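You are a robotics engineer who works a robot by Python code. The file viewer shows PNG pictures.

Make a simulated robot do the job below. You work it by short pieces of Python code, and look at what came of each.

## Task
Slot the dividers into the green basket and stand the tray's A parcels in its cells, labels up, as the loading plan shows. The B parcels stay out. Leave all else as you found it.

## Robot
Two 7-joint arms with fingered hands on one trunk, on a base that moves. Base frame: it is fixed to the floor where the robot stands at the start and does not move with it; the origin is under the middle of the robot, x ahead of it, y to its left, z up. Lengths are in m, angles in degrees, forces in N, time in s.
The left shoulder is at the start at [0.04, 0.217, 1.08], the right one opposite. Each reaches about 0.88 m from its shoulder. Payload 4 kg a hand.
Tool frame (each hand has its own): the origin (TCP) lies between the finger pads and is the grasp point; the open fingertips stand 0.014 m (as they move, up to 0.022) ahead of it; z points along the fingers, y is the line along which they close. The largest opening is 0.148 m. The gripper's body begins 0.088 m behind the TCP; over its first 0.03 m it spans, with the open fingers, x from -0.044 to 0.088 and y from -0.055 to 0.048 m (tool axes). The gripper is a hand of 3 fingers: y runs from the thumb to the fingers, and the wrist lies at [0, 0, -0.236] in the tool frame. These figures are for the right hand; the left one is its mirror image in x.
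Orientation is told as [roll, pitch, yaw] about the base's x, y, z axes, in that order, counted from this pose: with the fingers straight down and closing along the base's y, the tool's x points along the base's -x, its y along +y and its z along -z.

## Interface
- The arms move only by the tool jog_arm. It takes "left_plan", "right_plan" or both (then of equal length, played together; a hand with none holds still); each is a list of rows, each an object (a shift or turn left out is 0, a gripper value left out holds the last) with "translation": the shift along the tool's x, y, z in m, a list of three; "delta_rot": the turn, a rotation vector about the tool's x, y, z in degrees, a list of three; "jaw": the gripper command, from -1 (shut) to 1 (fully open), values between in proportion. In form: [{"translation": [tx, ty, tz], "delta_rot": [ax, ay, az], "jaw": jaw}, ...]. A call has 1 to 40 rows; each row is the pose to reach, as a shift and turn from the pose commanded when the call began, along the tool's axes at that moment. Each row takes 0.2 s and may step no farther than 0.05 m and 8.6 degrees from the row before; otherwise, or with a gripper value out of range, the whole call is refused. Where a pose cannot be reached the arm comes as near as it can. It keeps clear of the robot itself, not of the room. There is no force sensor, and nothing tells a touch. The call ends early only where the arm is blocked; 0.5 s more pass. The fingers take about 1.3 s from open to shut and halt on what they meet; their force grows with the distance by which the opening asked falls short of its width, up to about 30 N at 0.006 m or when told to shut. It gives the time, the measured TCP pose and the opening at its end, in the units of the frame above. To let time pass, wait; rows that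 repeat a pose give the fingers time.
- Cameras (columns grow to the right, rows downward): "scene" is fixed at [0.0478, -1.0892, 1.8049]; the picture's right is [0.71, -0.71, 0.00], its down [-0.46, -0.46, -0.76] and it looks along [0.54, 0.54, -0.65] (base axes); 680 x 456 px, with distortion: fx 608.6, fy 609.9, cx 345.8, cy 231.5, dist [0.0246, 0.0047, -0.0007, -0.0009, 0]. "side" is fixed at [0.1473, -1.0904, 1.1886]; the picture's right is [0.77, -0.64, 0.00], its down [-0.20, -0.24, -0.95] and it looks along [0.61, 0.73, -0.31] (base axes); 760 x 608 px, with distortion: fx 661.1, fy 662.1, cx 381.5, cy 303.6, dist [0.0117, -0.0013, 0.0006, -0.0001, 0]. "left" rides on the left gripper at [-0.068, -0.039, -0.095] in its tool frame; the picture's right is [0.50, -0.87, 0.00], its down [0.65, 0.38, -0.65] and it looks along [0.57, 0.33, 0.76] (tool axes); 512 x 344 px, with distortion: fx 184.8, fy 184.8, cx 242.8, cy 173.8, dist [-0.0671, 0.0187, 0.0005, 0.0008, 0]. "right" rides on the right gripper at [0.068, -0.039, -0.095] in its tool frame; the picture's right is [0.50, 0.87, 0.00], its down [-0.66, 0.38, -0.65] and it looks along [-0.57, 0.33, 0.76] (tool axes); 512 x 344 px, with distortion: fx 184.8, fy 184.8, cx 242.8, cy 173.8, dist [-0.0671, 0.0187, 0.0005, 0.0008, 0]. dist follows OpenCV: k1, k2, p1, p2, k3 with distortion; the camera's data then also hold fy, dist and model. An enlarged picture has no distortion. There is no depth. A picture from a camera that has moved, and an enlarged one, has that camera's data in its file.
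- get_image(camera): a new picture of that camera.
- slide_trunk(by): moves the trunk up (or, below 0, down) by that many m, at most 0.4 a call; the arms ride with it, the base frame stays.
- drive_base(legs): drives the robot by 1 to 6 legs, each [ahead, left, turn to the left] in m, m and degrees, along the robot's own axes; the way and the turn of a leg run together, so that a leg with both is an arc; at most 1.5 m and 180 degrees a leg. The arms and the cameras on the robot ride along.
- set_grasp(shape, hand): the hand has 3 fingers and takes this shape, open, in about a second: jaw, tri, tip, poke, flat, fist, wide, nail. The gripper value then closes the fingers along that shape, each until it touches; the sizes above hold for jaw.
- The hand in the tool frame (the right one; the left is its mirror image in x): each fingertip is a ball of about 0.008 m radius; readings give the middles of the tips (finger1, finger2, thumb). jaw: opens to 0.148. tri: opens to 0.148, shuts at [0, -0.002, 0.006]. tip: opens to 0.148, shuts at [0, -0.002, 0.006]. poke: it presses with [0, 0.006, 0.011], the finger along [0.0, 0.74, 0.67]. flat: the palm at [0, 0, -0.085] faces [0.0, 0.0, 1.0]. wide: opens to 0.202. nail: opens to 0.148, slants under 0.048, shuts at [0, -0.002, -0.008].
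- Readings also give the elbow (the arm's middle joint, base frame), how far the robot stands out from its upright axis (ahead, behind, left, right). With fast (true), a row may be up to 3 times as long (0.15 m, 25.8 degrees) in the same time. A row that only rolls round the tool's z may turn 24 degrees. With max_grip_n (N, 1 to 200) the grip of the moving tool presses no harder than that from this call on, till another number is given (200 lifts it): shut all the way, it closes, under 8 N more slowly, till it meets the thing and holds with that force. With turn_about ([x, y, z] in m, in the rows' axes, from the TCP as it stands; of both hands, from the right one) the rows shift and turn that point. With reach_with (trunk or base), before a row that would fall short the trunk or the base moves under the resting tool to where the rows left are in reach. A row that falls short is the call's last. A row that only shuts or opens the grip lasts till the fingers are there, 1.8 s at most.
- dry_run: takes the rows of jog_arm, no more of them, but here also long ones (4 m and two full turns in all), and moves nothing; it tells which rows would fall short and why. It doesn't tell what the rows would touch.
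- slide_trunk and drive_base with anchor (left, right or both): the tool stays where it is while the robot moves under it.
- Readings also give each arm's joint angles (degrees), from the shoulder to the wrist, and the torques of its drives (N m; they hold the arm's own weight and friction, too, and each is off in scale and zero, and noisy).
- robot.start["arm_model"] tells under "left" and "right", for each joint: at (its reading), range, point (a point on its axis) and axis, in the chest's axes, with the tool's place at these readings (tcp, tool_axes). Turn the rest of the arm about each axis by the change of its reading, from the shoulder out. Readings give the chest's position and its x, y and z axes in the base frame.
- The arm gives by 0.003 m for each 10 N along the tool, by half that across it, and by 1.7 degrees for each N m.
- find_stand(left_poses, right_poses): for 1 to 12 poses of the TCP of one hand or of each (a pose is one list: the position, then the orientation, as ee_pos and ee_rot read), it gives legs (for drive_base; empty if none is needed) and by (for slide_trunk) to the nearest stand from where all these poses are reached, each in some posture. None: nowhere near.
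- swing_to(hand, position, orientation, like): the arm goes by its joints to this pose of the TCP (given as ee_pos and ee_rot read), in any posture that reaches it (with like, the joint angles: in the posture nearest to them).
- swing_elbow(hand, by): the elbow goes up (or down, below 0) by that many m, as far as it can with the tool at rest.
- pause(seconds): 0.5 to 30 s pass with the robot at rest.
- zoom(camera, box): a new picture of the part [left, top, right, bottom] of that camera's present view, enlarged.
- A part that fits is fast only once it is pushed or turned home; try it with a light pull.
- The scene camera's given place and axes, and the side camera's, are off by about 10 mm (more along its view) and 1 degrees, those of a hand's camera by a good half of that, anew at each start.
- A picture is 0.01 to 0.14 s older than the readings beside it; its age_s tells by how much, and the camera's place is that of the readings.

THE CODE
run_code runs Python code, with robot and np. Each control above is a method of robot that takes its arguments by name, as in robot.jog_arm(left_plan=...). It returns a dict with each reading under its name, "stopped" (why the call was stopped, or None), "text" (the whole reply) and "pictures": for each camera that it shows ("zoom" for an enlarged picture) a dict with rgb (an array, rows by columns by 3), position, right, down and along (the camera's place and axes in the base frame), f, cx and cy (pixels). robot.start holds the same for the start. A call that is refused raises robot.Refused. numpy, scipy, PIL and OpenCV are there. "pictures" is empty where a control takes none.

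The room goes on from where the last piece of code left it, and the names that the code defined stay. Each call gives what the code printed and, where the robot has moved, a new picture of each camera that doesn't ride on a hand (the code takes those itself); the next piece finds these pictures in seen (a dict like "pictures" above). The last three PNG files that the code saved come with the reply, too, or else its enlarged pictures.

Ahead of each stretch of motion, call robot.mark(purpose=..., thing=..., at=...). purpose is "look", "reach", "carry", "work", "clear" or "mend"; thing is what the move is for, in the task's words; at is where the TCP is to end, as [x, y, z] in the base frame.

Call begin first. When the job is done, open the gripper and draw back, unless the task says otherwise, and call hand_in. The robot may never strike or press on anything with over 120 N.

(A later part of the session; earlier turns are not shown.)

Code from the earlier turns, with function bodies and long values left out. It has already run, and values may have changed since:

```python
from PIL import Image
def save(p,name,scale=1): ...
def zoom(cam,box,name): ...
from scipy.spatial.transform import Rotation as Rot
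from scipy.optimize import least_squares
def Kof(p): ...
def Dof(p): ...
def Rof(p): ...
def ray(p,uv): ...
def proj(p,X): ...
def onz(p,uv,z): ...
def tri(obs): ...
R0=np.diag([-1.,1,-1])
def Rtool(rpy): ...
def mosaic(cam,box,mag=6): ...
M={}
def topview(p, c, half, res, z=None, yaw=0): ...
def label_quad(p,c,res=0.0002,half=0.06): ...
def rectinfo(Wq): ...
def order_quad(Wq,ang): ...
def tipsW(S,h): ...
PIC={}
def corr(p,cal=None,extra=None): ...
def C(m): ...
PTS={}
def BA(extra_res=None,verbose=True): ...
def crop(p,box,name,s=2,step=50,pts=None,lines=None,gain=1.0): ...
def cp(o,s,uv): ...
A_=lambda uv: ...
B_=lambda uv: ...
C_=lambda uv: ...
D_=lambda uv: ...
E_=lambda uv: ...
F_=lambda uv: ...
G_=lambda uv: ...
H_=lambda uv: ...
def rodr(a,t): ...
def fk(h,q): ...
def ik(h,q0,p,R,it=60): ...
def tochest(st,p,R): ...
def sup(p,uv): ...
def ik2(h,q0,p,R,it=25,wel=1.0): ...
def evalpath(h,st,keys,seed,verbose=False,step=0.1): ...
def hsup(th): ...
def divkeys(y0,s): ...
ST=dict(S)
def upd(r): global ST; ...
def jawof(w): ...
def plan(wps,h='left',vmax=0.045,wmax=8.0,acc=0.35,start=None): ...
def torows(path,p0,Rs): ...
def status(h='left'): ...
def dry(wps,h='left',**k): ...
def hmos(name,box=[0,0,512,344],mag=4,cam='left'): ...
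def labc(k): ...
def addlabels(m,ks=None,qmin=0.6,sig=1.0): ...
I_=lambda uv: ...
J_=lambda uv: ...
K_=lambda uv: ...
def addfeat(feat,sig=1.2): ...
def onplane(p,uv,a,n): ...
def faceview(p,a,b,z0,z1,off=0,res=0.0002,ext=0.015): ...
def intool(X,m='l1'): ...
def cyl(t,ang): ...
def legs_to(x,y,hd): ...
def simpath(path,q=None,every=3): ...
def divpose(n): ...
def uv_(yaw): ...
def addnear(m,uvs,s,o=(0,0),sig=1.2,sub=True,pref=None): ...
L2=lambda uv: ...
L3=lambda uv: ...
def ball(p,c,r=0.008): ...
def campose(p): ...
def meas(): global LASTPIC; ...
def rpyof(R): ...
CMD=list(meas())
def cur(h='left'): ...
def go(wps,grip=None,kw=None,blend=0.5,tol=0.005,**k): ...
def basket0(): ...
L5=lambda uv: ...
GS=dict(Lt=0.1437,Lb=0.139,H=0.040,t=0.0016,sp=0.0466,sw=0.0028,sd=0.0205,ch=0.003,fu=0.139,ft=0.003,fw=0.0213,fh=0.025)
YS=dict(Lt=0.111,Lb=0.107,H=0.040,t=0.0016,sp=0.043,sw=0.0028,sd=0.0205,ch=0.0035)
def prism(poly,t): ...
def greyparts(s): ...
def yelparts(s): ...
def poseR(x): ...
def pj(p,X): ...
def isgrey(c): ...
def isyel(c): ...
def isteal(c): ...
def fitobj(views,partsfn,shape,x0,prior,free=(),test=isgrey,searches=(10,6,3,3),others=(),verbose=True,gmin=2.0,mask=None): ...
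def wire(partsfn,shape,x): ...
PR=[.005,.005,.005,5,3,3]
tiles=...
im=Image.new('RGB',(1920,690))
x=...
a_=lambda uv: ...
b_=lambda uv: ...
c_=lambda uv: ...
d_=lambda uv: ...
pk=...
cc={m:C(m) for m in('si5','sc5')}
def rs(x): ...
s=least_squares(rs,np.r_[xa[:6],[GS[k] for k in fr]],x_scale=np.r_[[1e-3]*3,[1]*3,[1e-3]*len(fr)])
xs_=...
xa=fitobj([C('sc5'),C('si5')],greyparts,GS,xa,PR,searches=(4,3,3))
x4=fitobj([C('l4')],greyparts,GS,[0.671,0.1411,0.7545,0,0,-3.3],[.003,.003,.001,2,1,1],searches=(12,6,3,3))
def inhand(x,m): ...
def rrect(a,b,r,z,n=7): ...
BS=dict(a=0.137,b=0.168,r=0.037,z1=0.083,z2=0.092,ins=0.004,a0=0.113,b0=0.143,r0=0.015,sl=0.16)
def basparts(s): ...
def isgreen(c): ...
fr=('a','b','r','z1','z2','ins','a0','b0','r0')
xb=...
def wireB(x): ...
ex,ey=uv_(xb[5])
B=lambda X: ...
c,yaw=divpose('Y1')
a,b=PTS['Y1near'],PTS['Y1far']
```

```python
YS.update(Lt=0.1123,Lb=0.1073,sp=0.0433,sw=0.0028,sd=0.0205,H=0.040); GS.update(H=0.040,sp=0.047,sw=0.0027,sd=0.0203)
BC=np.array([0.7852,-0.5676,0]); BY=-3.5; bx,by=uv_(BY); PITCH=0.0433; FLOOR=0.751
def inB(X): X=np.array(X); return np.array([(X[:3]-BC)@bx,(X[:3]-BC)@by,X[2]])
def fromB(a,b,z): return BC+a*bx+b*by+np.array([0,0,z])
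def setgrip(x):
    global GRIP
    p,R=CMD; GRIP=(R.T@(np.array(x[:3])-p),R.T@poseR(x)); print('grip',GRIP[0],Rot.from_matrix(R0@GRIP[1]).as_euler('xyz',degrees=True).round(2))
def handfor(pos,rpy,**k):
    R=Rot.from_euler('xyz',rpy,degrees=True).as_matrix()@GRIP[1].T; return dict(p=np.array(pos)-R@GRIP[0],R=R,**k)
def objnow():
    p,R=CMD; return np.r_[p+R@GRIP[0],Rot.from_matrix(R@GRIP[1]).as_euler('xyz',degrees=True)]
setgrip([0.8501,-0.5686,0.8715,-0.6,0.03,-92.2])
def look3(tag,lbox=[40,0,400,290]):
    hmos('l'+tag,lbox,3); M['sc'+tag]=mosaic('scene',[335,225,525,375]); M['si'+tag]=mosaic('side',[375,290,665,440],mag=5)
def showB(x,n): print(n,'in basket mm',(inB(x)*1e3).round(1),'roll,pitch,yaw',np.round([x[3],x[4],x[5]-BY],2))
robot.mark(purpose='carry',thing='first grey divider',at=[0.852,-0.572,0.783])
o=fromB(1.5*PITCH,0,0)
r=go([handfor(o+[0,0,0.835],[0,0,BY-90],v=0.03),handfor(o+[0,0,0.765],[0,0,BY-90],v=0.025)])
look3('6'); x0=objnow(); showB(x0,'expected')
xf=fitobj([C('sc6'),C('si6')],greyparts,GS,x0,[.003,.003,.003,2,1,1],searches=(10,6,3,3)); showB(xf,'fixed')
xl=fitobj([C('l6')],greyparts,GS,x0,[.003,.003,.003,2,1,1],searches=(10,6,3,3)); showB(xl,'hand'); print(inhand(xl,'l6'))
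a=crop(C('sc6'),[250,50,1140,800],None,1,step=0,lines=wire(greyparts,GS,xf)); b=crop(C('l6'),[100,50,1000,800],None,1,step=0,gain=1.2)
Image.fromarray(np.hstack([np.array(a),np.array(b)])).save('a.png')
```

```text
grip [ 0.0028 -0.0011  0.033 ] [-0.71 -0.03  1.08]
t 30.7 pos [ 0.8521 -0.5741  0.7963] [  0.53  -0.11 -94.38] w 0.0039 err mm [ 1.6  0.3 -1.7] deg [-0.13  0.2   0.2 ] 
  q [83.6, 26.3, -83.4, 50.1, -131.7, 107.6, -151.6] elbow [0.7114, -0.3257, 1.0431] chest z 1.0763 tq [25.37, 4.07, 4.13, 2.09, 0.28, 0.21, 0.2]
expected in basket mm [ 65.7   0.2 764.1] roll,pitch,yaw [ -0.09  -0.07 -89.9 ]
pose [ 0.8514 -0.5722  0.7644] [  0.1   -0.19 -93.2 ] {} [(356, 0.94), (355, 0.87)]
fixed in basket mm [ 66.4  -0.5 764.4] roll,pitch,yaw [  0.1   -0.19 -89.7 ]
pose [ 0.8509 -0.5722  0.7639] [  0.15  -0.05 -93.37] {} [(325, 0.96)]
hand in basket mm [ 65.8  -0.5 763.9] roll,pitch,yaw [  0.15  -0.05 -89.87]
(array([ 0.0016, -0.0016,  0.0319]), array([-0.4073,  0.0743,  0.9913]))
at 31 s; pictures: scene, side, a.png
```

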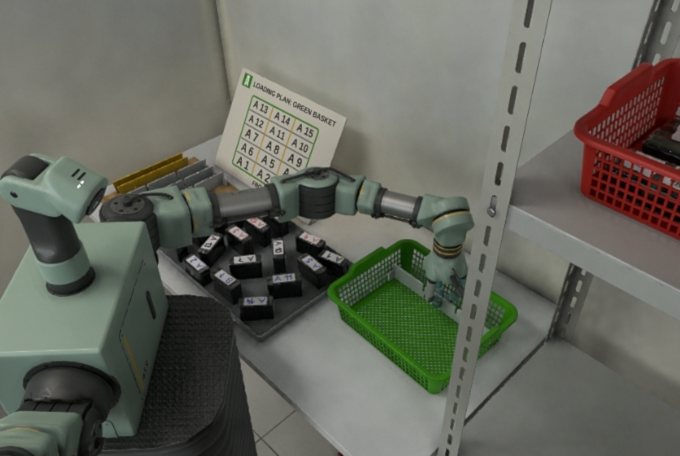

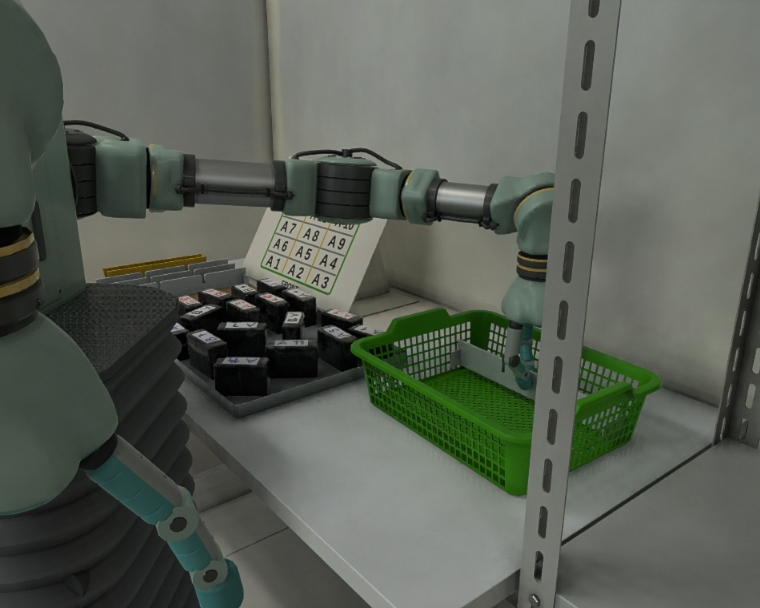

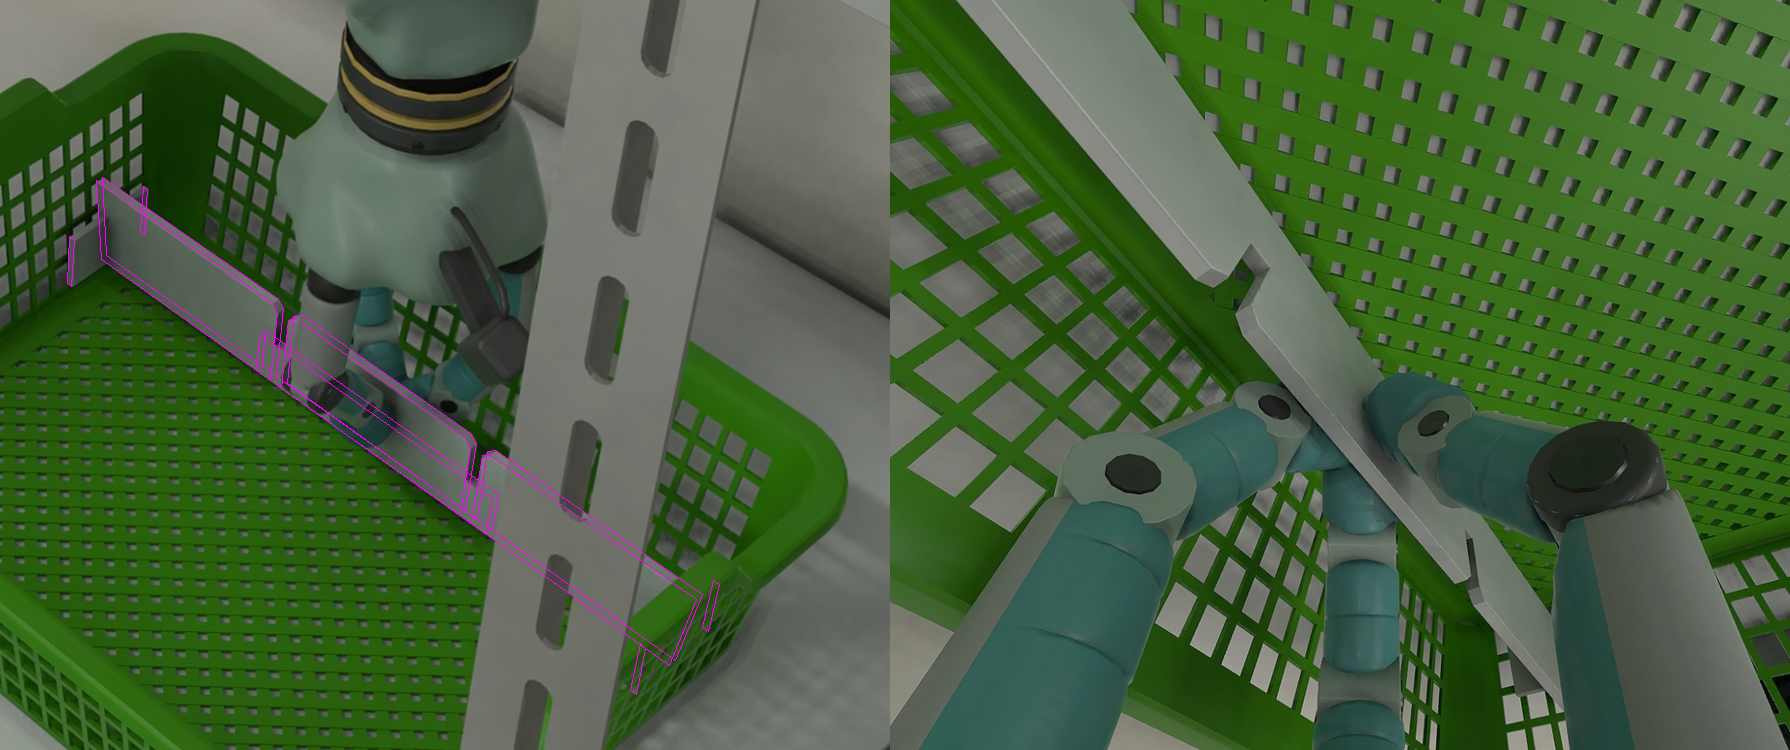

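```python
setgrip((xf+xl)/2)
r=go([handfor(o+[0,0,0.7495],[0,0,BY-90],v=0.008)],blend=0.2)
look3('7'); x0=objnow(); showB(x0,'expected')
xf=fitobj([C('sc7'),C('si7')],greyparts,GS,x0,[.003,.003,.003,2,1,1],searches=(10,6,3,3)); showB(xf,'fixed')
xl=fitobj([C('l7')],greyparts,GS,x0,[.003,.003,.003,2,1,1],searches=(10,6,3,3)); showB(xl,'hand'); print(inhand(xl,'l7'))
def basketcheck(*ms):
    x=fitobj([C(m) for m in ms],basparts,BS,[0.7855,-0.5676,0.7499,-0.14,0.02,-3.52],[.005,.005,.0001,0.01,0.01,2],test=isgreen,searches=(12,6,3,3),gmin=6,verbose=False); print('basket moved mm',((x[:2]-[0.7855,-0.5676])*1e3).round(1),'deg',round(x[5]+3.52,2)); return x
basketcheck('sc0','si0'); basketcheck('sc7','si7')
crop(C('si7'),[200,100,1000,600],'a.png',1.2,step=0,gain=1.3)
```

```text
grip [ 0.0021 -0.0007  0.033 ] [-0.5  -0.08  1.2 ]
t 31.7 pos [ 0.8515 -0.5741  0.782 ] [  0.7    0.3  -94.72] w 0.004 err mm [ 1.2 -0.4 -0.5] deg [ 0.2  -0.22 -0.02] 
  q [82.4, 25.8, -83.6, 49.5, -131.7, 106.2, -151.4] elbow [0.7079, -0.3278, 1.0352] chest z 1.0763 tq [24.86, 4.33, 4.29, 2.31, 0.4, 0.33, 0.13]
expected in basket mm [ 65.2  -0.  749.4] roll,pitch,yaw [  0.04   0.04 -90.  ]
pose [ 0.8505 -0.5724  0.7508] [ -0.01  -0.12 -93.75] {} [(350, 0.9), (329, 0.9)]
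fixed in basket mm [ 65.5  -0.8 750.8] roll,pitch,yaw [ -0.01  -0.12 -90.25]
pose [ 0.8506 -0.5719  0.7502] [ -0.13   0.04 -93.89] {} [(317, 0.94)]
hand in basket mm [ 65.6  -0.3 750.2] roll,pitch,yaw [ -0.13   0.04 -90.39]
(array([ 0.0015, -0.0018,  0.0318]), array([-0.828 , -0.2589,  0.8532]))
basket moved mm [0.1 0. ] deg 0.01
basket moved mm [ 0.2 -0. ] deg 0.02
at 32 s; pictures: scene, side, a.png
```

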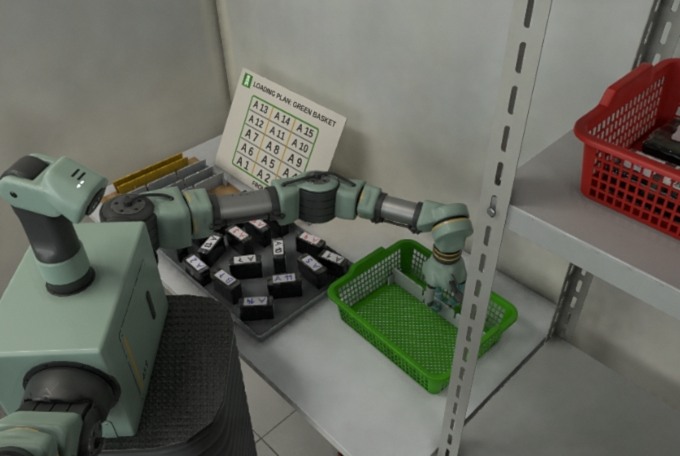

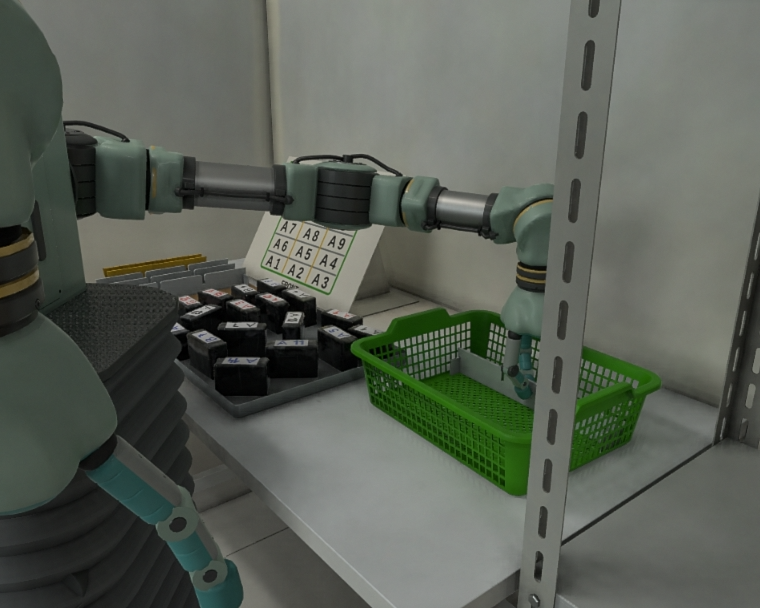

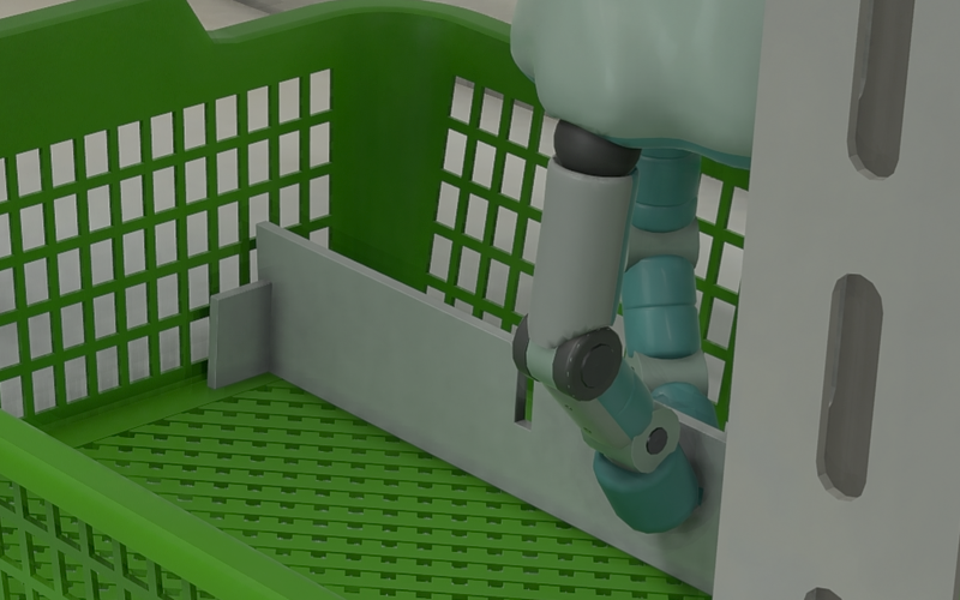

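```python
DIV={}
for n in ('G2','G3','G4'):
    c,yaw=divpose(n); DIV[n]=fitobj([C('l1'),C('l2'),C('l3'),C('sc1'),C('si1')],greyparts,GS,[c[0],c[1],0.755,0,0,yaw],[.003,.003,.002,1,.3,1],searches=(6,4,3,3))
for n in ('Y1','Y2'):
    c,yaw=divpose(n); DIV[n]=fitobj([C('l1'),C('l2'),C('l3'),C('sc1'),C('si1')],yelparts,YS,[c[0],c[1],0.755,0,0,yaw],[.003,.003,.002,2,.3,1],test=isyel,searches=(8,5,3,3))
def grasppose(x,z):
    ex,ey=uv_(x[5]); g=x[:3]+ey*0.002; return dict(p=[g[0],g[1],z],rpy=[0,0,x[5]-0.8])
def back_to(n,wopen=0.03):
    p,R=cur(); g=grasppose(DIV[n],0.818)
    robot.mark(purpose='clear',thing='divider in the basket',at=[float(p[0]),float(p[1]),0.88])
    go([],grip=wopen,blend=0.2); p,R=cur()
    robot.mark(purpose='reach',thing='next divider',at=[float(g['p'][0]),float(g['p'][1]),0.789])
    y0=rpyof(R)[2]
    w=[dict(p=[p[0],p[1],p[2]+0.03],v=0.025,b=0.01),dict(p=[p[0]-0.004,p[1]+0.01,0.895],b=0.035),dict(p=[0.735,-0.17,0.895],rpy=[0,0,(y0+g['rpy'][2])/2],b=0.12),dict(p=[g['p'][0]+0.002,g['p'][1]-0.01,0.865],rpy=g['rpy'],w=0.032,b=0.04),g]
    rr=dry(w)
    assert 'every row is in reach' in rr['text']
    return go(w)
r=back_to('G2')
def rackcheck(n,tag):
    hmos('l'+tag,[40,0,400,290],3)
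    x=fitobj([C('l'+tag)],greyparts if n[0]=='G' else yelparts,GS if n[0]=='G' else YS,DIV[n],[.003,.003,.001,1,.3,1],test=isgrey if n[0]=='G' else isyel,searches=(10,6,3,3)); print('diff',((x-DIV[n])[:3]*1e3).round(1),(x-DIV[n])[3:].round(2),inhand(x,'l'+tag)); return x
x=rackcheck('G2','8')
M['sc8']=mosaic('scene',[335,225,525,375]); M['si8']=mosaic('side',[375,290,665,440],mag=5)
PL={}
PL['G1']=fitobj([C('sc8'),C('si8')],greyparts,GS,xf,[.003,.003,.003,2,1,1],searches=(8,5,3,3)); showB(PL['G1'],'G1 placed'); basketcheck('sc8','si8')
```

```text
pose [0.6748 0.1883 0.7542] [-0.74  0.1  -2.91] {} [(403, 0.87), (427, 0.89), (356, 0.94), (209, 0.73), (216, 0.82)]
pose [0.6731 0.2345 0.7541] [-0.81  0.06 -2.92] {} [(394, 0.85), (411, 0.92), (340, 0.92), (220, 0.79), (175, 0.89)]
pose [0.6794 0.2806 0.7538] [-0.99  0.11 -2.9 ] {} [(425, 0.92), (421, 0.93), (317, 0.75), (220, 0.89), (162, 0.85)]
pose [0.6823 0.3251 0.7547] [-0.77  0.06 -2.92] {} [(374, 0.95), (374, 0.87), (156, 0.3), (178, 0.82), (173, 0.92)]
pose [0.6839 0.3556 0.7531] [-2.88  0.28 -2.47] {} [(190, 0.93), (190, 0.9), (112, 0.16), (187, 0.84), (177, 0.93)]
t 33.0 pos [ 0.8512 -0.5744  0.7815] [  0.69   0.31 -94.73] w 0.0302 err mm [ 0.6 -0.6 -0.9] deg [ 0.17 -0.17 -0.03] 
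  q [82.4, 25.7, -83.6, 49.5, -131.8, 106.2, -151.4] elbow [0.7079, -0.3278, 1.0352] chest z 1.0763 tq [26.24, 4.83, 4.38, 2.18, 0.34, 0.3, 0.13]
24 rows; every row is in reach
left fingertips at the last pose, as now bent (base frame): [[0.696, 0.201, 0.812], [0.658, 0.203, 0.812], [0.674, 0.167, 0.812]]
t 38.9 pos [0.6769 0.1909 0.8199] [ 0.03 -0.01 -3.58] w 0.0319 err mm [2.1 0.7 1.9] deg [ 0.03 -0.01  0.14] 
  q [91.0, 134.4, -93.6, 93.7, -124.2, 105.3, -124.0] elbow [0.3985, 0.1745, 1.0716] chest z 1.0767 tq [-5.6, 3.31, 5.94, 2.37, 0.34, 0.36, 0.18]
pose [0.6744 0.1882 0.755 ] [-0.7  -0.2  -3.05] {} [(394, 0.88)]
diff [-0.3 -0.1  0.8] [ 0.05 -0.3  -0.13] (array([ 0.0027, -0.0032,  0.0653]), array([-0.7578, -0.1795,  0.5098]))
pose [ 0.8493 -0.5726  0.7507] [ -0.57  -0.13 -93.78] {} [(389, 0.93), (355, 0.95)]
G1 placed in basket mm [ 64.3  -1.1 750.7] roll,pitch,yaw [ -0.57  -0.13 -90.28]
basket moved mm [ 0.2 -0. ] deg 0.03
at 39 s; pictures: scene, side, 259_zoom.png, 260_zoom.png, 261_zoom.png
```

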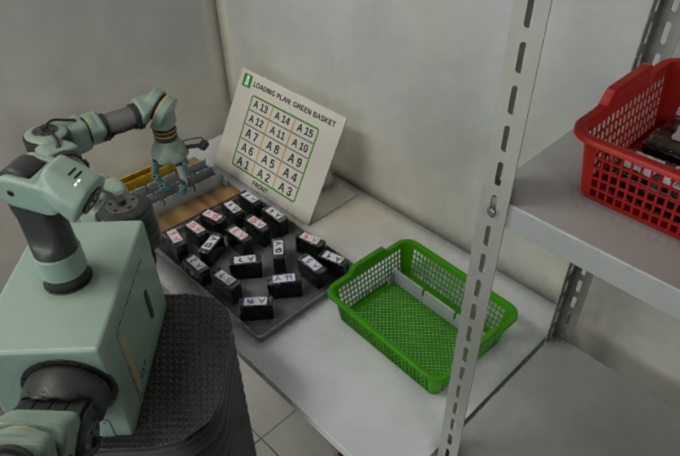

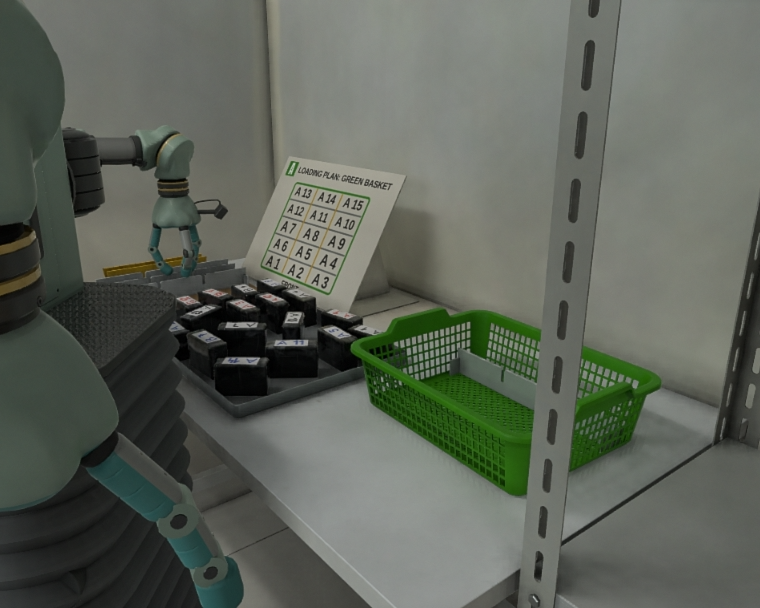

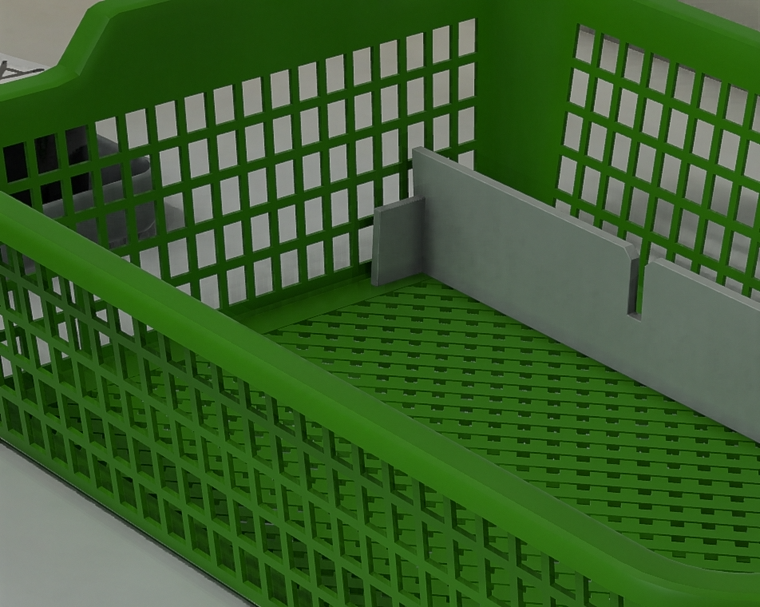

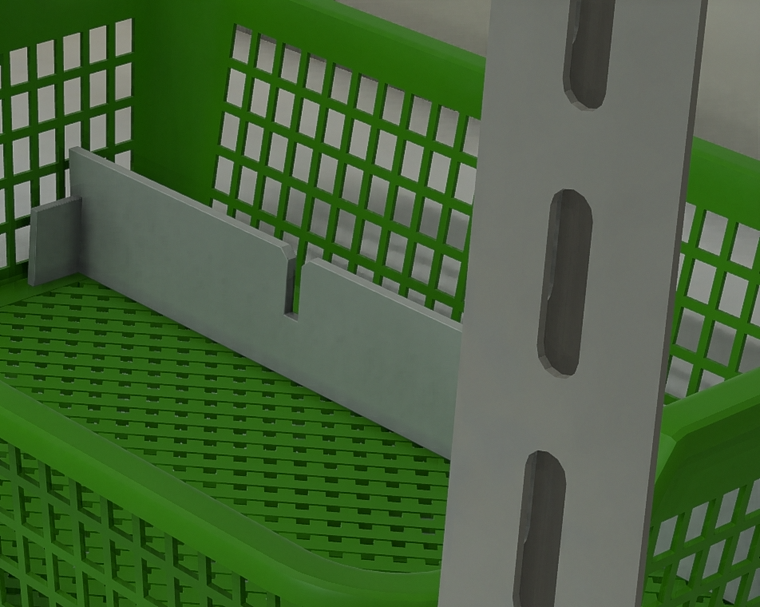

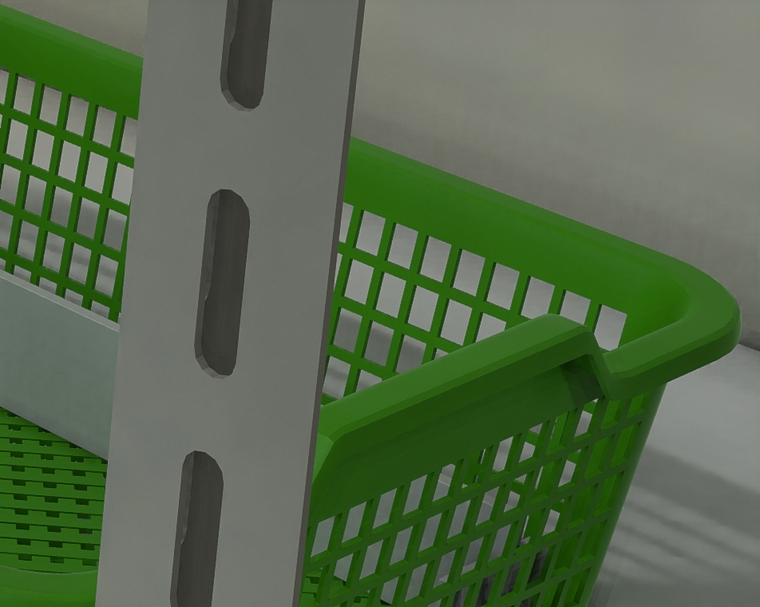

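```python
def tiny(): Image.new('RGB',(8,8)).save('a.png')
def pickdiv(n,x,tag):
    g=grasppose(x,x[2]+0.0335); g['v']=0.015
    go([g],grip=0.0,blend=0.3)
    hmos('l'+tag,[40,0,400,290],3); gy=n[0]=='G'
    xx=fitobj([C('l'+tag)],greyparts if gy else yelparts,GS if gy else YS,x,[.003,.003,.002,2,1,1],test=isgrey if gy else isyel,searches=(12,6,3,3)); print(inhand(xx,'l'+tag),ST['left_fingertips'])
    assert 0.001<ST['left_gripper_width']<0.008
    setgrip(xx); return xx
def carrydiv(o,yaw,zstop):
    p,R=cur(); y0=rpyof(R)[2]
    w=[dict(p=[p[0],p[1],p[2]+0.036],v=0.02,b=0.01),dict(p=[p[0]+0.004,p[1]-0.007,0.885],b=0.04),dict(p=[0.735,-0.17,0.91],rpy=[0,0,(y0+yaw)/2-2],b=0.12),handfor(o+[0,0,0.885],[0,0,yaw],b=0.035),handfor(o+[0,0,0.83],[0,0,yaw],v=0.03),handfor(o+[0,0,zstop],[0,0,yaw],v=0.025)]
    rr=dry(w); assert 'every row is in reach' in rr['text']
    return go(w)
def placed_parts(): return [v@poseR(x).T+x[:3] for n,x in PL.items() for v in (greyparts(GS) if n[0]=='G' else yelparts(YS))]
def checkheld(n,tag,roll=-0.5):
    look3(tag); x0=objnow(); showB(x0,'expected'); gy=n[0]=='G'; a=(greyparts,GS) if gy else (yelparts,YS); t=isgrey if gy else isyel
    xl=fitobj([C('l'+tag)],*a,x0,[.003,.003,.003,2,1,1],test=t,searches=(12,6,3,3)); showB(xl,'hand'); print(inhand(xl,'l'+tag))
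    xf=fitobj([C('sc'+tag),C('si'+tag)],*a,xl,[.002,.002,.002,1,.5,.5],test=t,searches=(6,4,3,3)); showB(xf,'fixed')
    A=crop(C('sc'+tag),[100,50,1000,800],None,0.8,step=0,lines=wire(*a,xf)); b=crop(C('l'+tag),[100,50,1000,800],None,0.8,step=0,gain=1.2)
    Image.fromarray(np.hstack([np.array(A),np.array(b)])).save('a.png'); return xf,xl
robot.mark(purpose='reach',thing='second grey divider',at=[0.675,0.19,0.788])
xx=pickdiv('G2',x,'9')
o=fromB(0.5*PITCH-0.0006,-0.0005,0)
robot.mark(purpose='carry',thing='second grey divider',at=[float(o[0]),float(o[1]),0.783])
r=carrydiv(o-bx*0.001,BY-90,0.783)
xf,xl=checkheld('G2','10')
```

```text
t 41.5 pos [0.6753 0.1908 0.787 ] [-0.04  0.05 -4.11] w 0.0047 err mm [ 0.7  0.6 -1.4] deg [-0.04  0.06 -0.26] 
  q [95.6, 134.5, -99.0, 93.3, -126.3, 102.9, -123.5] elbow [0.395, 0.1727, 1.0482] chest z 1.0772 tq [-4.36, 2.01, 5.68, 2.3, 0.22, 0.23, 0.21]
pose [0.6737 0.1883 0.7552] [ 0.68 -0.25 -3.95] {} [(340, 0.94)]
(array([ 0.0017, -0.0032,  0.0317]), array([ 0.7615, -0.2554,  0.1608])) [[-0.005, 0.0034, 0.0054], [0.0051, 0.0026, 0.0046], [0.0003, -0.011, 0.0048]]
grip [ 0.0009 -0.0021  0.0328] [ 0.69 -0.27 -0.03]
26 rows; every row is in reach
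left fingertips at the last pose, as now bent (base frame): [[0.81, -0.576, 0.81], [0.81, -0.566, 0.811], [0.796, -0.571, 0.81]]
t 47.8 pos [ 0.8094 -0.5713  0.8159] [ -0.57   0.36 -93.28] w 0.0046 err mm [ 1.8 -0.8  0.1] deg [ 0.09 -0.12  0.19] 
  q [82.1, 29.7, -78.0, 64.8, -138.2, 116.1, -144.5] elbow [0.7182, -0.3058, 1.0384] chest z 1.0761 tq [24.8, 5.17, 4.65, 2.17, 0.36, 0.2, 0.11]
expected in basket mm [ 21.   -0.8 783. ] roll,pitch,yaw [  0.06   0.05 -89.9 ]
pose [ 0.8134 -0.5615  0.7658] [ -2.53   7.28 -90.54] {} [(272, 0.78)]
hand in basket mm [ 27.8   7.9 765.8] roll,pitch,yaw [ -2.53   7.28 -87.04]
(array([0.0082, 0.0029, 0.0498]), array([-2.0059,  6.8242,  2.7819]))
pose [ 0.8169 -0.5581  0.7638] [ -3.24   7.32 -89.91] {} [(174, 0.43), (119, 0.44)]
fixed in basket mm [ 31.1  11.4 763.8] roll,pitch,yaw [ -3.24   7.32 -86.41]
at 48 s; pictures: scene, side, a.png
```

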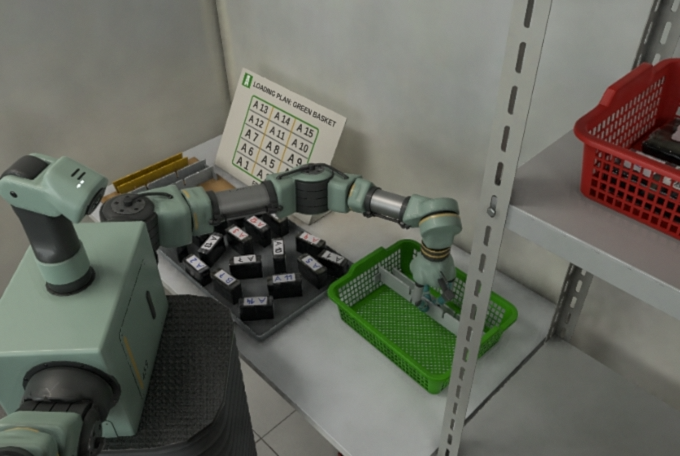

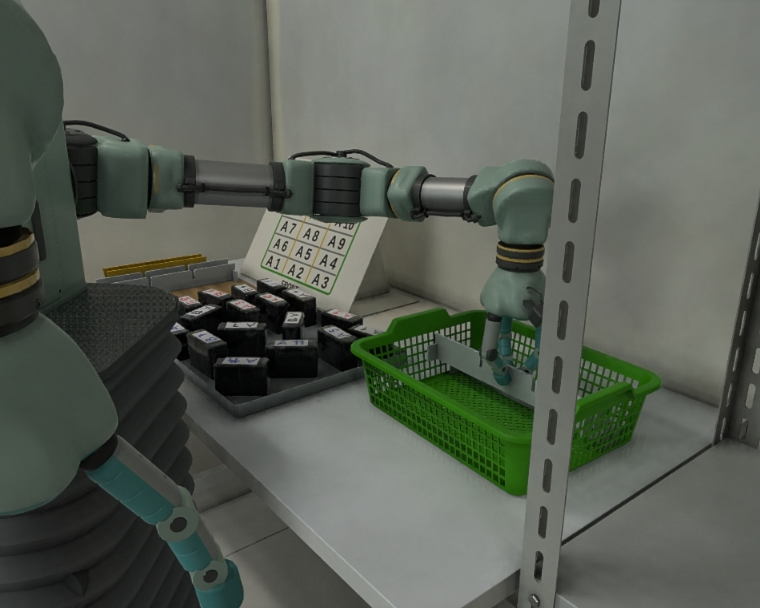

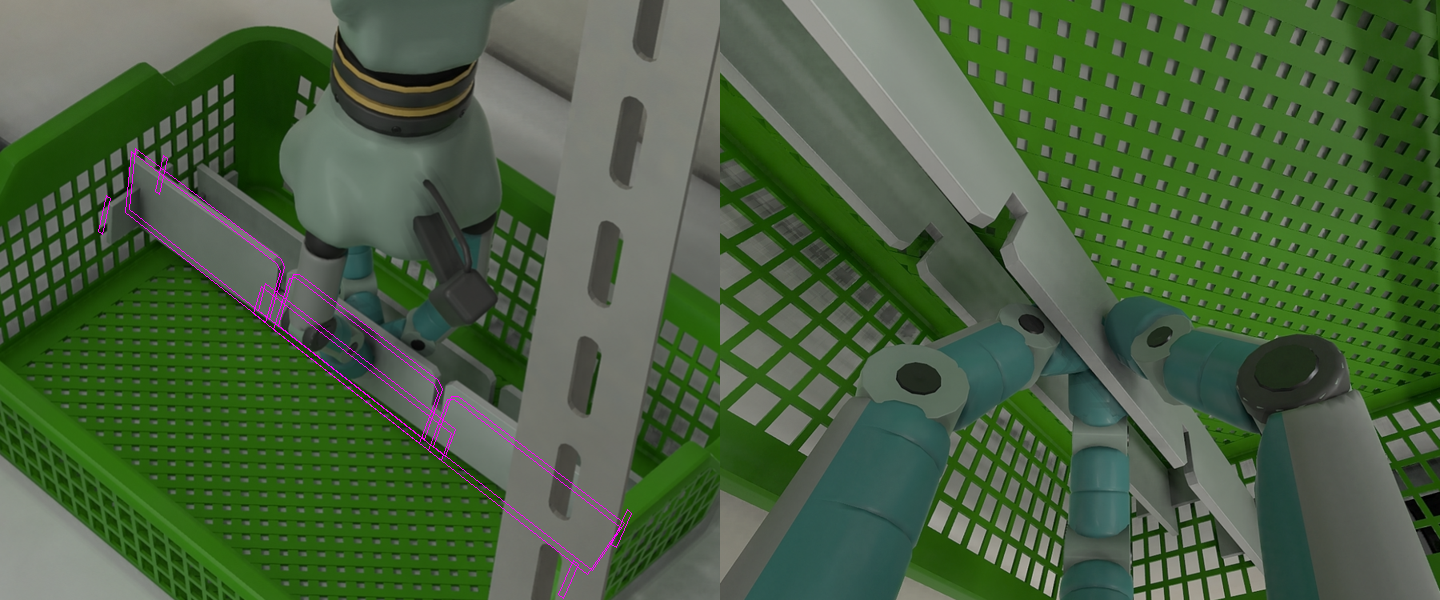

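```python
import io,contextlib
def fitbest(views,a,x0,test,offs=(-0.002,0,0.002),searches=(6,4,3,3),prior=[.002,.002,.001,1.5,.5,.7]):
    best=None
    for dy in offs:
      for dr in (0,):
        xi=np.array(x0[:6],float); xi[:3]+=poseR(xi)[:,1]*dy
        b=io.StringIO()
        with contextlib.redirect_stdout(b): x=fitobj(views,*a,xi,prior,test=test,searches=searches)
        info=eval(b.getvalue().split('{}')[1]); sc_=sum(n*f for n,f in info)
        if best is None or sc_>best[0]: best=(sc_,x,info)
    return best[1],best[2]
def checkheld(n,tag,take=True,show=True):
    if take: look3(tag)
    x0=objnow(); showB(x0,'expected'); gy=n[0]=='G'; a=(greyparts,GS) if gy else (yelparts,YS); t=isgrey if gy else isyel
    xf,inf=fitbest([C('sc'+tag),C('si'+tag)],a,x0,t); showB(xf,'fixed'); print(inf)
    xl,inf=fitbest([C('l'+tag)],a,xf,t,offs=(-0.002,-0.001,0,0.001,0.002)); showB(xl,'hand'); print(inf,inhand(xl,'l'+tag))
    if show:
        A=crop(C('sc'+tag),[100,50,1000,800],None,0.8,step=0,lines=wire(*a,xf)); b=crop(C('l'+tag),[100,50,1000,800],None,0.8,step=0,gain=1.2,lines=wire(*a,xl))
        Image.fromarray(np.hstack([np.array(A),np.array(b)])).save('a.png')
    else: tiny()
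    return xf,xl
xf,xl=checkheld('G2','10',take=False)
x1,inf=fitbest([C('l10')],(greyparts,GS),PL['G1'],isgrey); showB(x1,'G1 from hand'); print(inf)
```

```text
expected in basket mm [ 21.   -0.8 783. ] roll,pitch,yaw [  0.06   0.05 -89.9 ]
fixed in basket mm [ 20.6  -0.2 784.8] roll,pitch,yaw [ -1.22   0.14 -89.06]
[(374, 0.95), (419, 0.93)]
hand in basket mm [ 22.1   0.9 784.4] roll,pitch,yaw [ -1.39   0.17 -89.28]
[(332, 0.94)] (array([ 0.0014, -0.0029,  0.0311]), array([-0.8548, -0.2655,  0.4805]))
G1 from hand in basket mm [ 71.6   4.8 735.6] roll,pitch,yaw [ -1.09   6.17 -86.1 ]
[(360, 0.84)]
at 48 s; pictures: a.png
```

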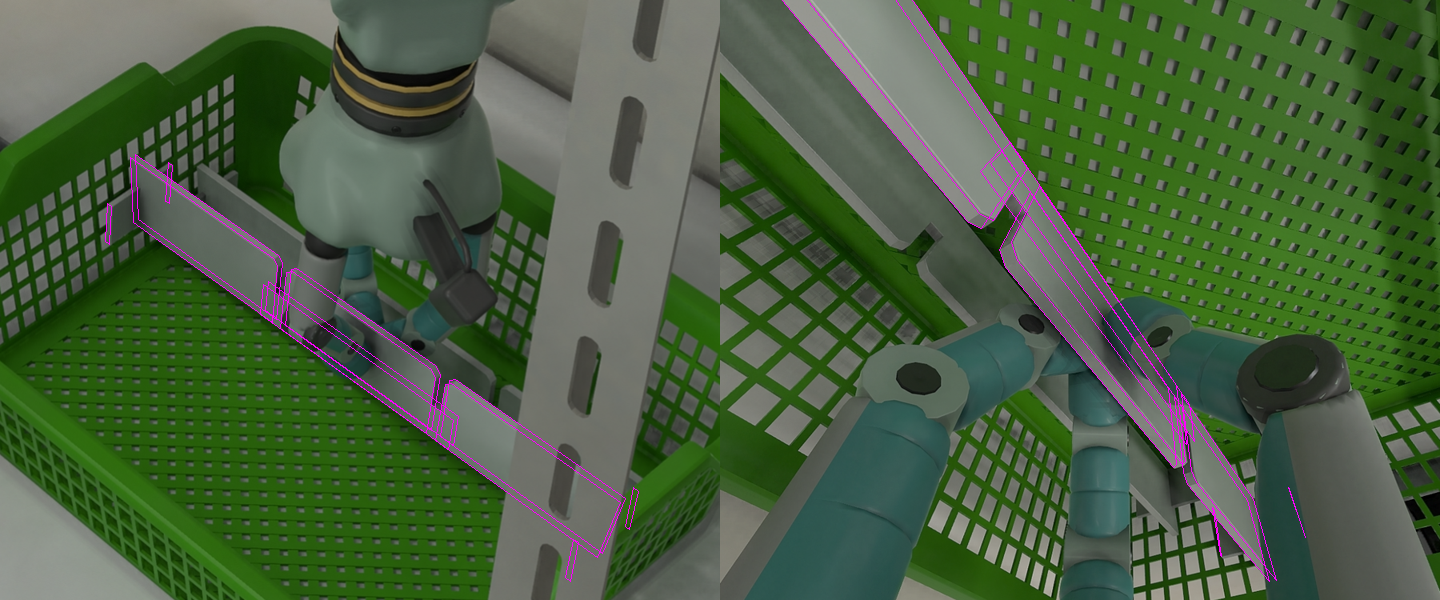

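```python
import inspect
_ls=least_squares
def least_squares(f,x,loss='linear',f_scale=1.0,**k):
    if loss!='cauchy': return _ls(f,x,loss=loss,f_scale=f_scale,**k)
    n=len(x)
    def g(x):
        r=f(x); d=r[:-n]; return np.r_[0.5*np.sign(d)*f_scale*np.sqrt(np.log1p((d/f_scale)**2)),r[-n:]]
    return _ls(g,x,**k)
def lower(o,yaw,off):
    w=[handfor(o-bx*off+[0,0,0.780],[-0.4,0,yaw],v=0.006,b=0.002),handfor(o-bx*off+[0,0,0.757],[-0.4,0,yaw],v=0.012,b=0.003),handfor(o+[0,0,0.7502],[-0.4,0,yaw],v=0.006)]
    return go(w,blend=0.2)
setgrip(0.7*xf+0.3*xl)
o=fromB(0.0214,-0.0007,0)
r=lower(o,BY-90.15,0.0017)
xf,xl=checkheld('G2','11'); basketcheck('sc11','si11')
```

```text
grip [ 0.0018 -0.0021  0.0312] [-0.64 -0.18  0.75]
t 49.0 pos [ 0.8073 -0.5713  0.7808] [  0.3    0.4  -94.31] w 0.0047 err mm [-1.   0.4 -0.6] deg [ 0.21 -0.08  0.09] 
  q [78.7, 29.5, -77.9, 65.2, -138.7, 112.0, -142.9] elbow [0.7183, -0.3044, 1.0215] chest z 1.0761 tq [23.6, 4.46, 4.75, 2.5, 0.3, 0.16, 0.12]
expected in basket mm [ 21.2  -0.6 750.1] roll,pitch,yaw [ -0.39   0.04 -90.13]
fixed in basket mm [ 19.4   0.1 750.7] roll,pitch,yaw [ -0.53  -0.1  -90.14]
[(382, 0.9), (416, 0.95)]
hand in basket mm [ 19.5   0.  749.8] roll,pitch,yaw [ -0.44  -0.1  -90.27]
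[(330, 0.95)] (array([ 0.0012, -0.0032,  0.0304]), array([-0.7428, -0.4975,  0.4487]))
basket moved mm [ 0.1 -0. ] deg -0.01
at 49 s; pictures: scene, side, a.png
```

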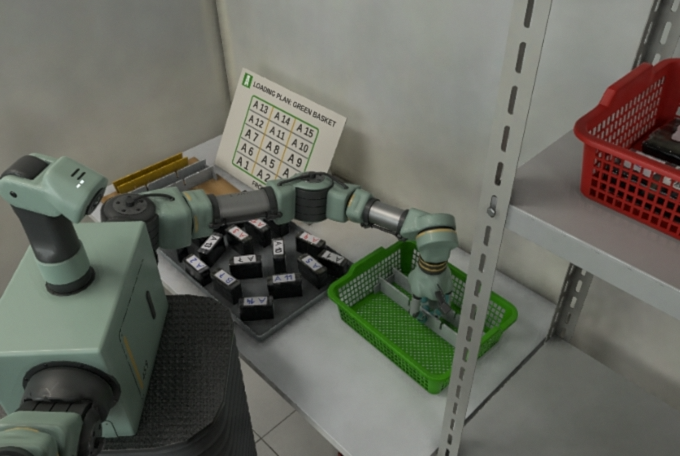

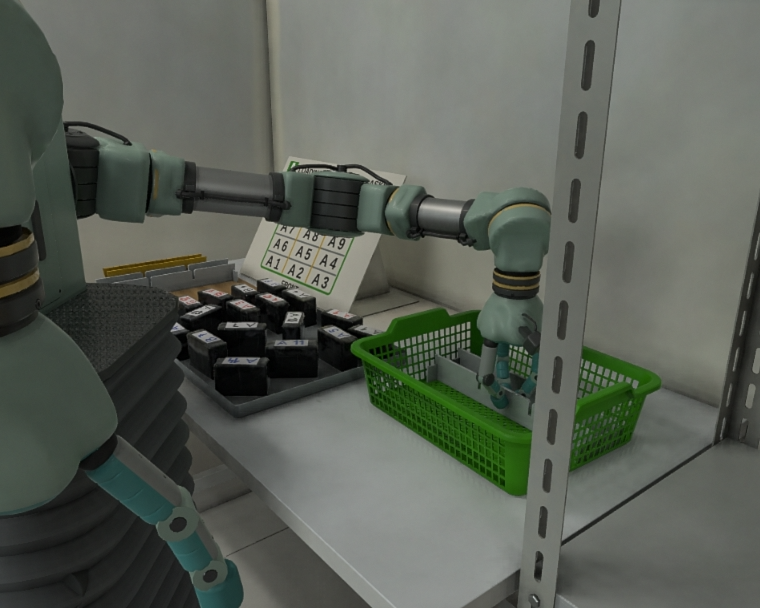

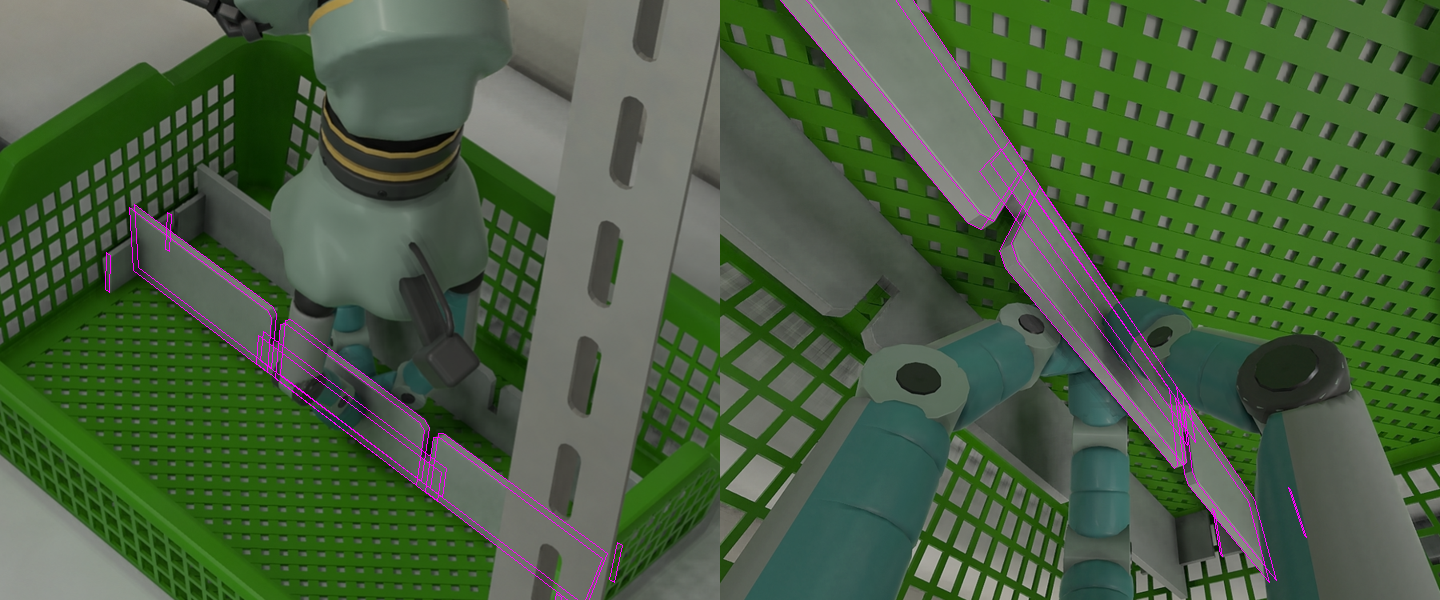

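```python
p,R=cur()
r=go([dict(p=p+bx*0.0026+[0,0,0.0006]-by*0.0005,R=R)],blend=0.2)
xf,xl=checkheld('G2','12',show=False)
x1,inf=fitbest([C('sc12'),C('si12')],(greyparts,GS),PL['G1'],isgrey,offs=(0,),searches=(3,3)); showB(x1,'G1'); print(inf)
x1,inf=fitbest([C('l12')],(greyparts,GS),PL['G1'],isgrey,offs=(-.001,0,.001),searches=(4,3,3),prior=[.002,.002,.0003,.5,.2,.5]); showB(x1,'G1 hand'); print(inf)
```

```text
t 49.7 pos [ 0.8086 -0.5723  0.7815] [  0.28   0.38 -94.31] w 0.0047 err mm [-2.1 -0.1 -0.4] deg [ 0.15 -0.04  0.07] 
  q [78.8, 29.2, -78.0, 64.2, -138.5, 111.8, -143.4] elbow [0.7169, -0.3065, 1.0208] chest z 1.0753 tq [23.85, 4.61, 4.18, 2.44, 0.16, -0.04, 0.14]
expected in basket mm [ 23.4  -1.1 750.6] roll,pitch,yaw [ -0.38   0.08 -90.12]
fixed in basket mm [ 20.8  -1.  750.8] roll,pitch,yaw [ -0.54  -0.1  -90.05]
[(372, 0.91), (414, 0.94)]
hand in basket mm [ 21.   -1.1 750.8] roll,pitch,yaw [ -0.69  -0.18 -90.2 ]
[(337, 0.94)] (array([ 0.0014, -0.003 ,  0.031 ]), array([-0.9611, -0.5386,  0.5268]))
G1 in basket mm [ 64.4  -1.  750.6] roll,pitch,yaw [ -0.69  -0.06 -90.2 ]
[(232, 0.75), (139, 0.73)]
G1 hand in basket mm [ 64.5  -1.1 751. ] roll,pitch,yaw [ -0.6    0.01 -90.28]
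[(343, 0.89)]
at 50 s; pictures: scene, side, a.png
```

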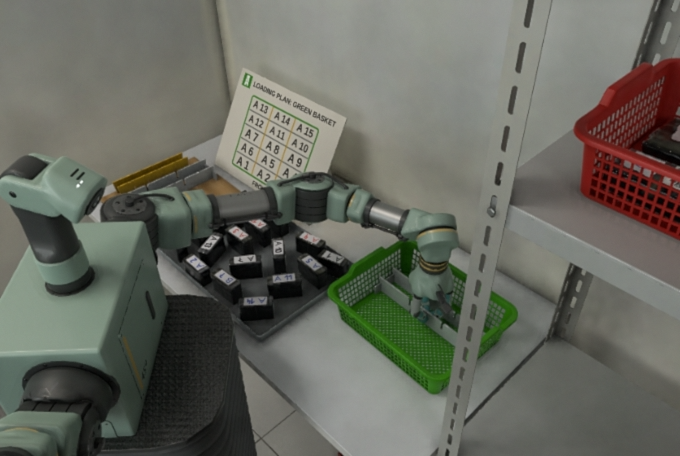

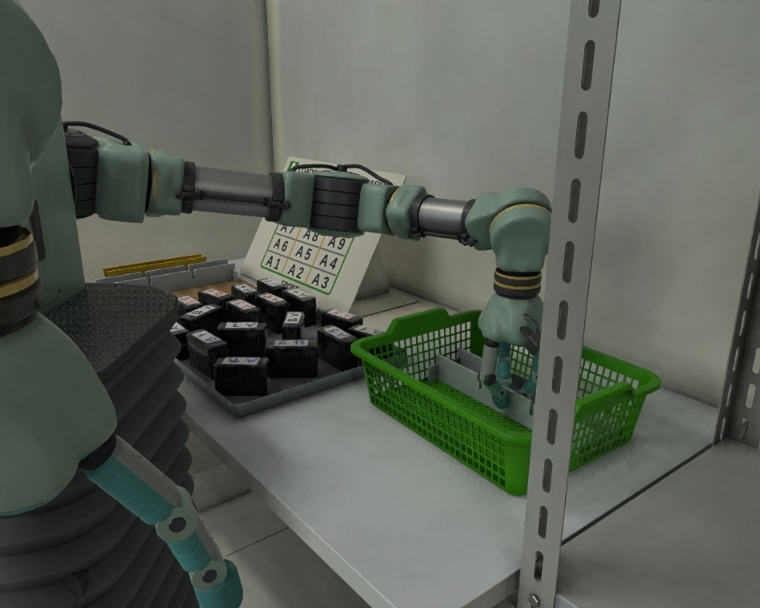

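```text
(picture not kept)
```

```python
def survey(tag,names):
    M['sc'+tag]=mosaic('scene',[335,225,525,375]); M['si'+tag]=mosaic('side',[375,290,665,440],mag=5)
    for n in names:
        gy=n[0]=='G'; PL[n],inf=fitbest([C('sc'+tag),C('si'+tag)],(greyparts,GS) if gy else (yelparts,YS),PL[n],isgrey if gy else isyel,offs=(-0.001,0,0.001),searches=(4,3,3)); showB(PL[n],n+' placed '+str(inf))
    basketcheck('sc'+tag,'si'+tag); tiny()
PL['G2']=xf
r=back_to('G3')
x=rackcheck('G3','13'); survey('13',['G1','G2'])
```

```text
t 50.9 pos [ 0.8098 -0.5725  0.78  ] [  0.27   0.47 -94.4 ] w 0.0299 err mm [-0.5 -0.2 -1.8] deg [ 0.22 -0.02 -0.04] 
  q [78.7, 29.2, -78.0, 64.2, -138.6, 111.7, -143.4] elbow [0.7169, -0.3065, 1.0208] chest z 1.0753 tq [25.24, 4.74, 4.82, 2.57, 0.27, 0.25, 0.13]
24 rows; every row is in reach
left fingertips at the last pose, as now bent (base frame): [[0.694, 0.246, 0.809], [0.656, 0.249, 0.81], [0.673, 0.214, 0.809]]
t 56.7 pos [0.6748 0.2394 0.8151] [-0.04  0.19 -3.79] w 0.0314 err mm [ 1.5  2.9 -2.9] deg [-0.03  0.19 -0.07] 
  q [85.8, 133.1, -95.8, 82.5, -115.9, 98.2, -131.4] elbow [0.4061, 0.1724, 1.0915] chest z 1.0766 tq [-6.17, 5.37, 5.9, 1.43, 0.28, 0.38, 0.24]
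pose [0.6735 0.2342 0.7537] [-0.71 -0.2  -3.01] {} [(391, 0.94)]
diff [ 0.4 -0.3 -0.4] [ 0.1  -0.26 -0.1 ] (array([ 0.0013, -0.0052,  0.0602]), array([-0.6321, -0.4761,  0.7648]))
G1 placed [(376, 0.89), (195, 0.86)] in basket mm [ 64.3  -1.  750.5] roll,pitch,yaw [ -0.73  -0.06 -90.21]
G2 placed [(431, 0.93), (458, 0.95)] in basket mm [ 20.6  -1.2 750.8] roll,pitch,yaw [ -0.55  -0.1  -90.05]
basket moved mm [ 0.1 -0.1] deg 0.01
at 57 s; pictures: scene, side, a.png
```

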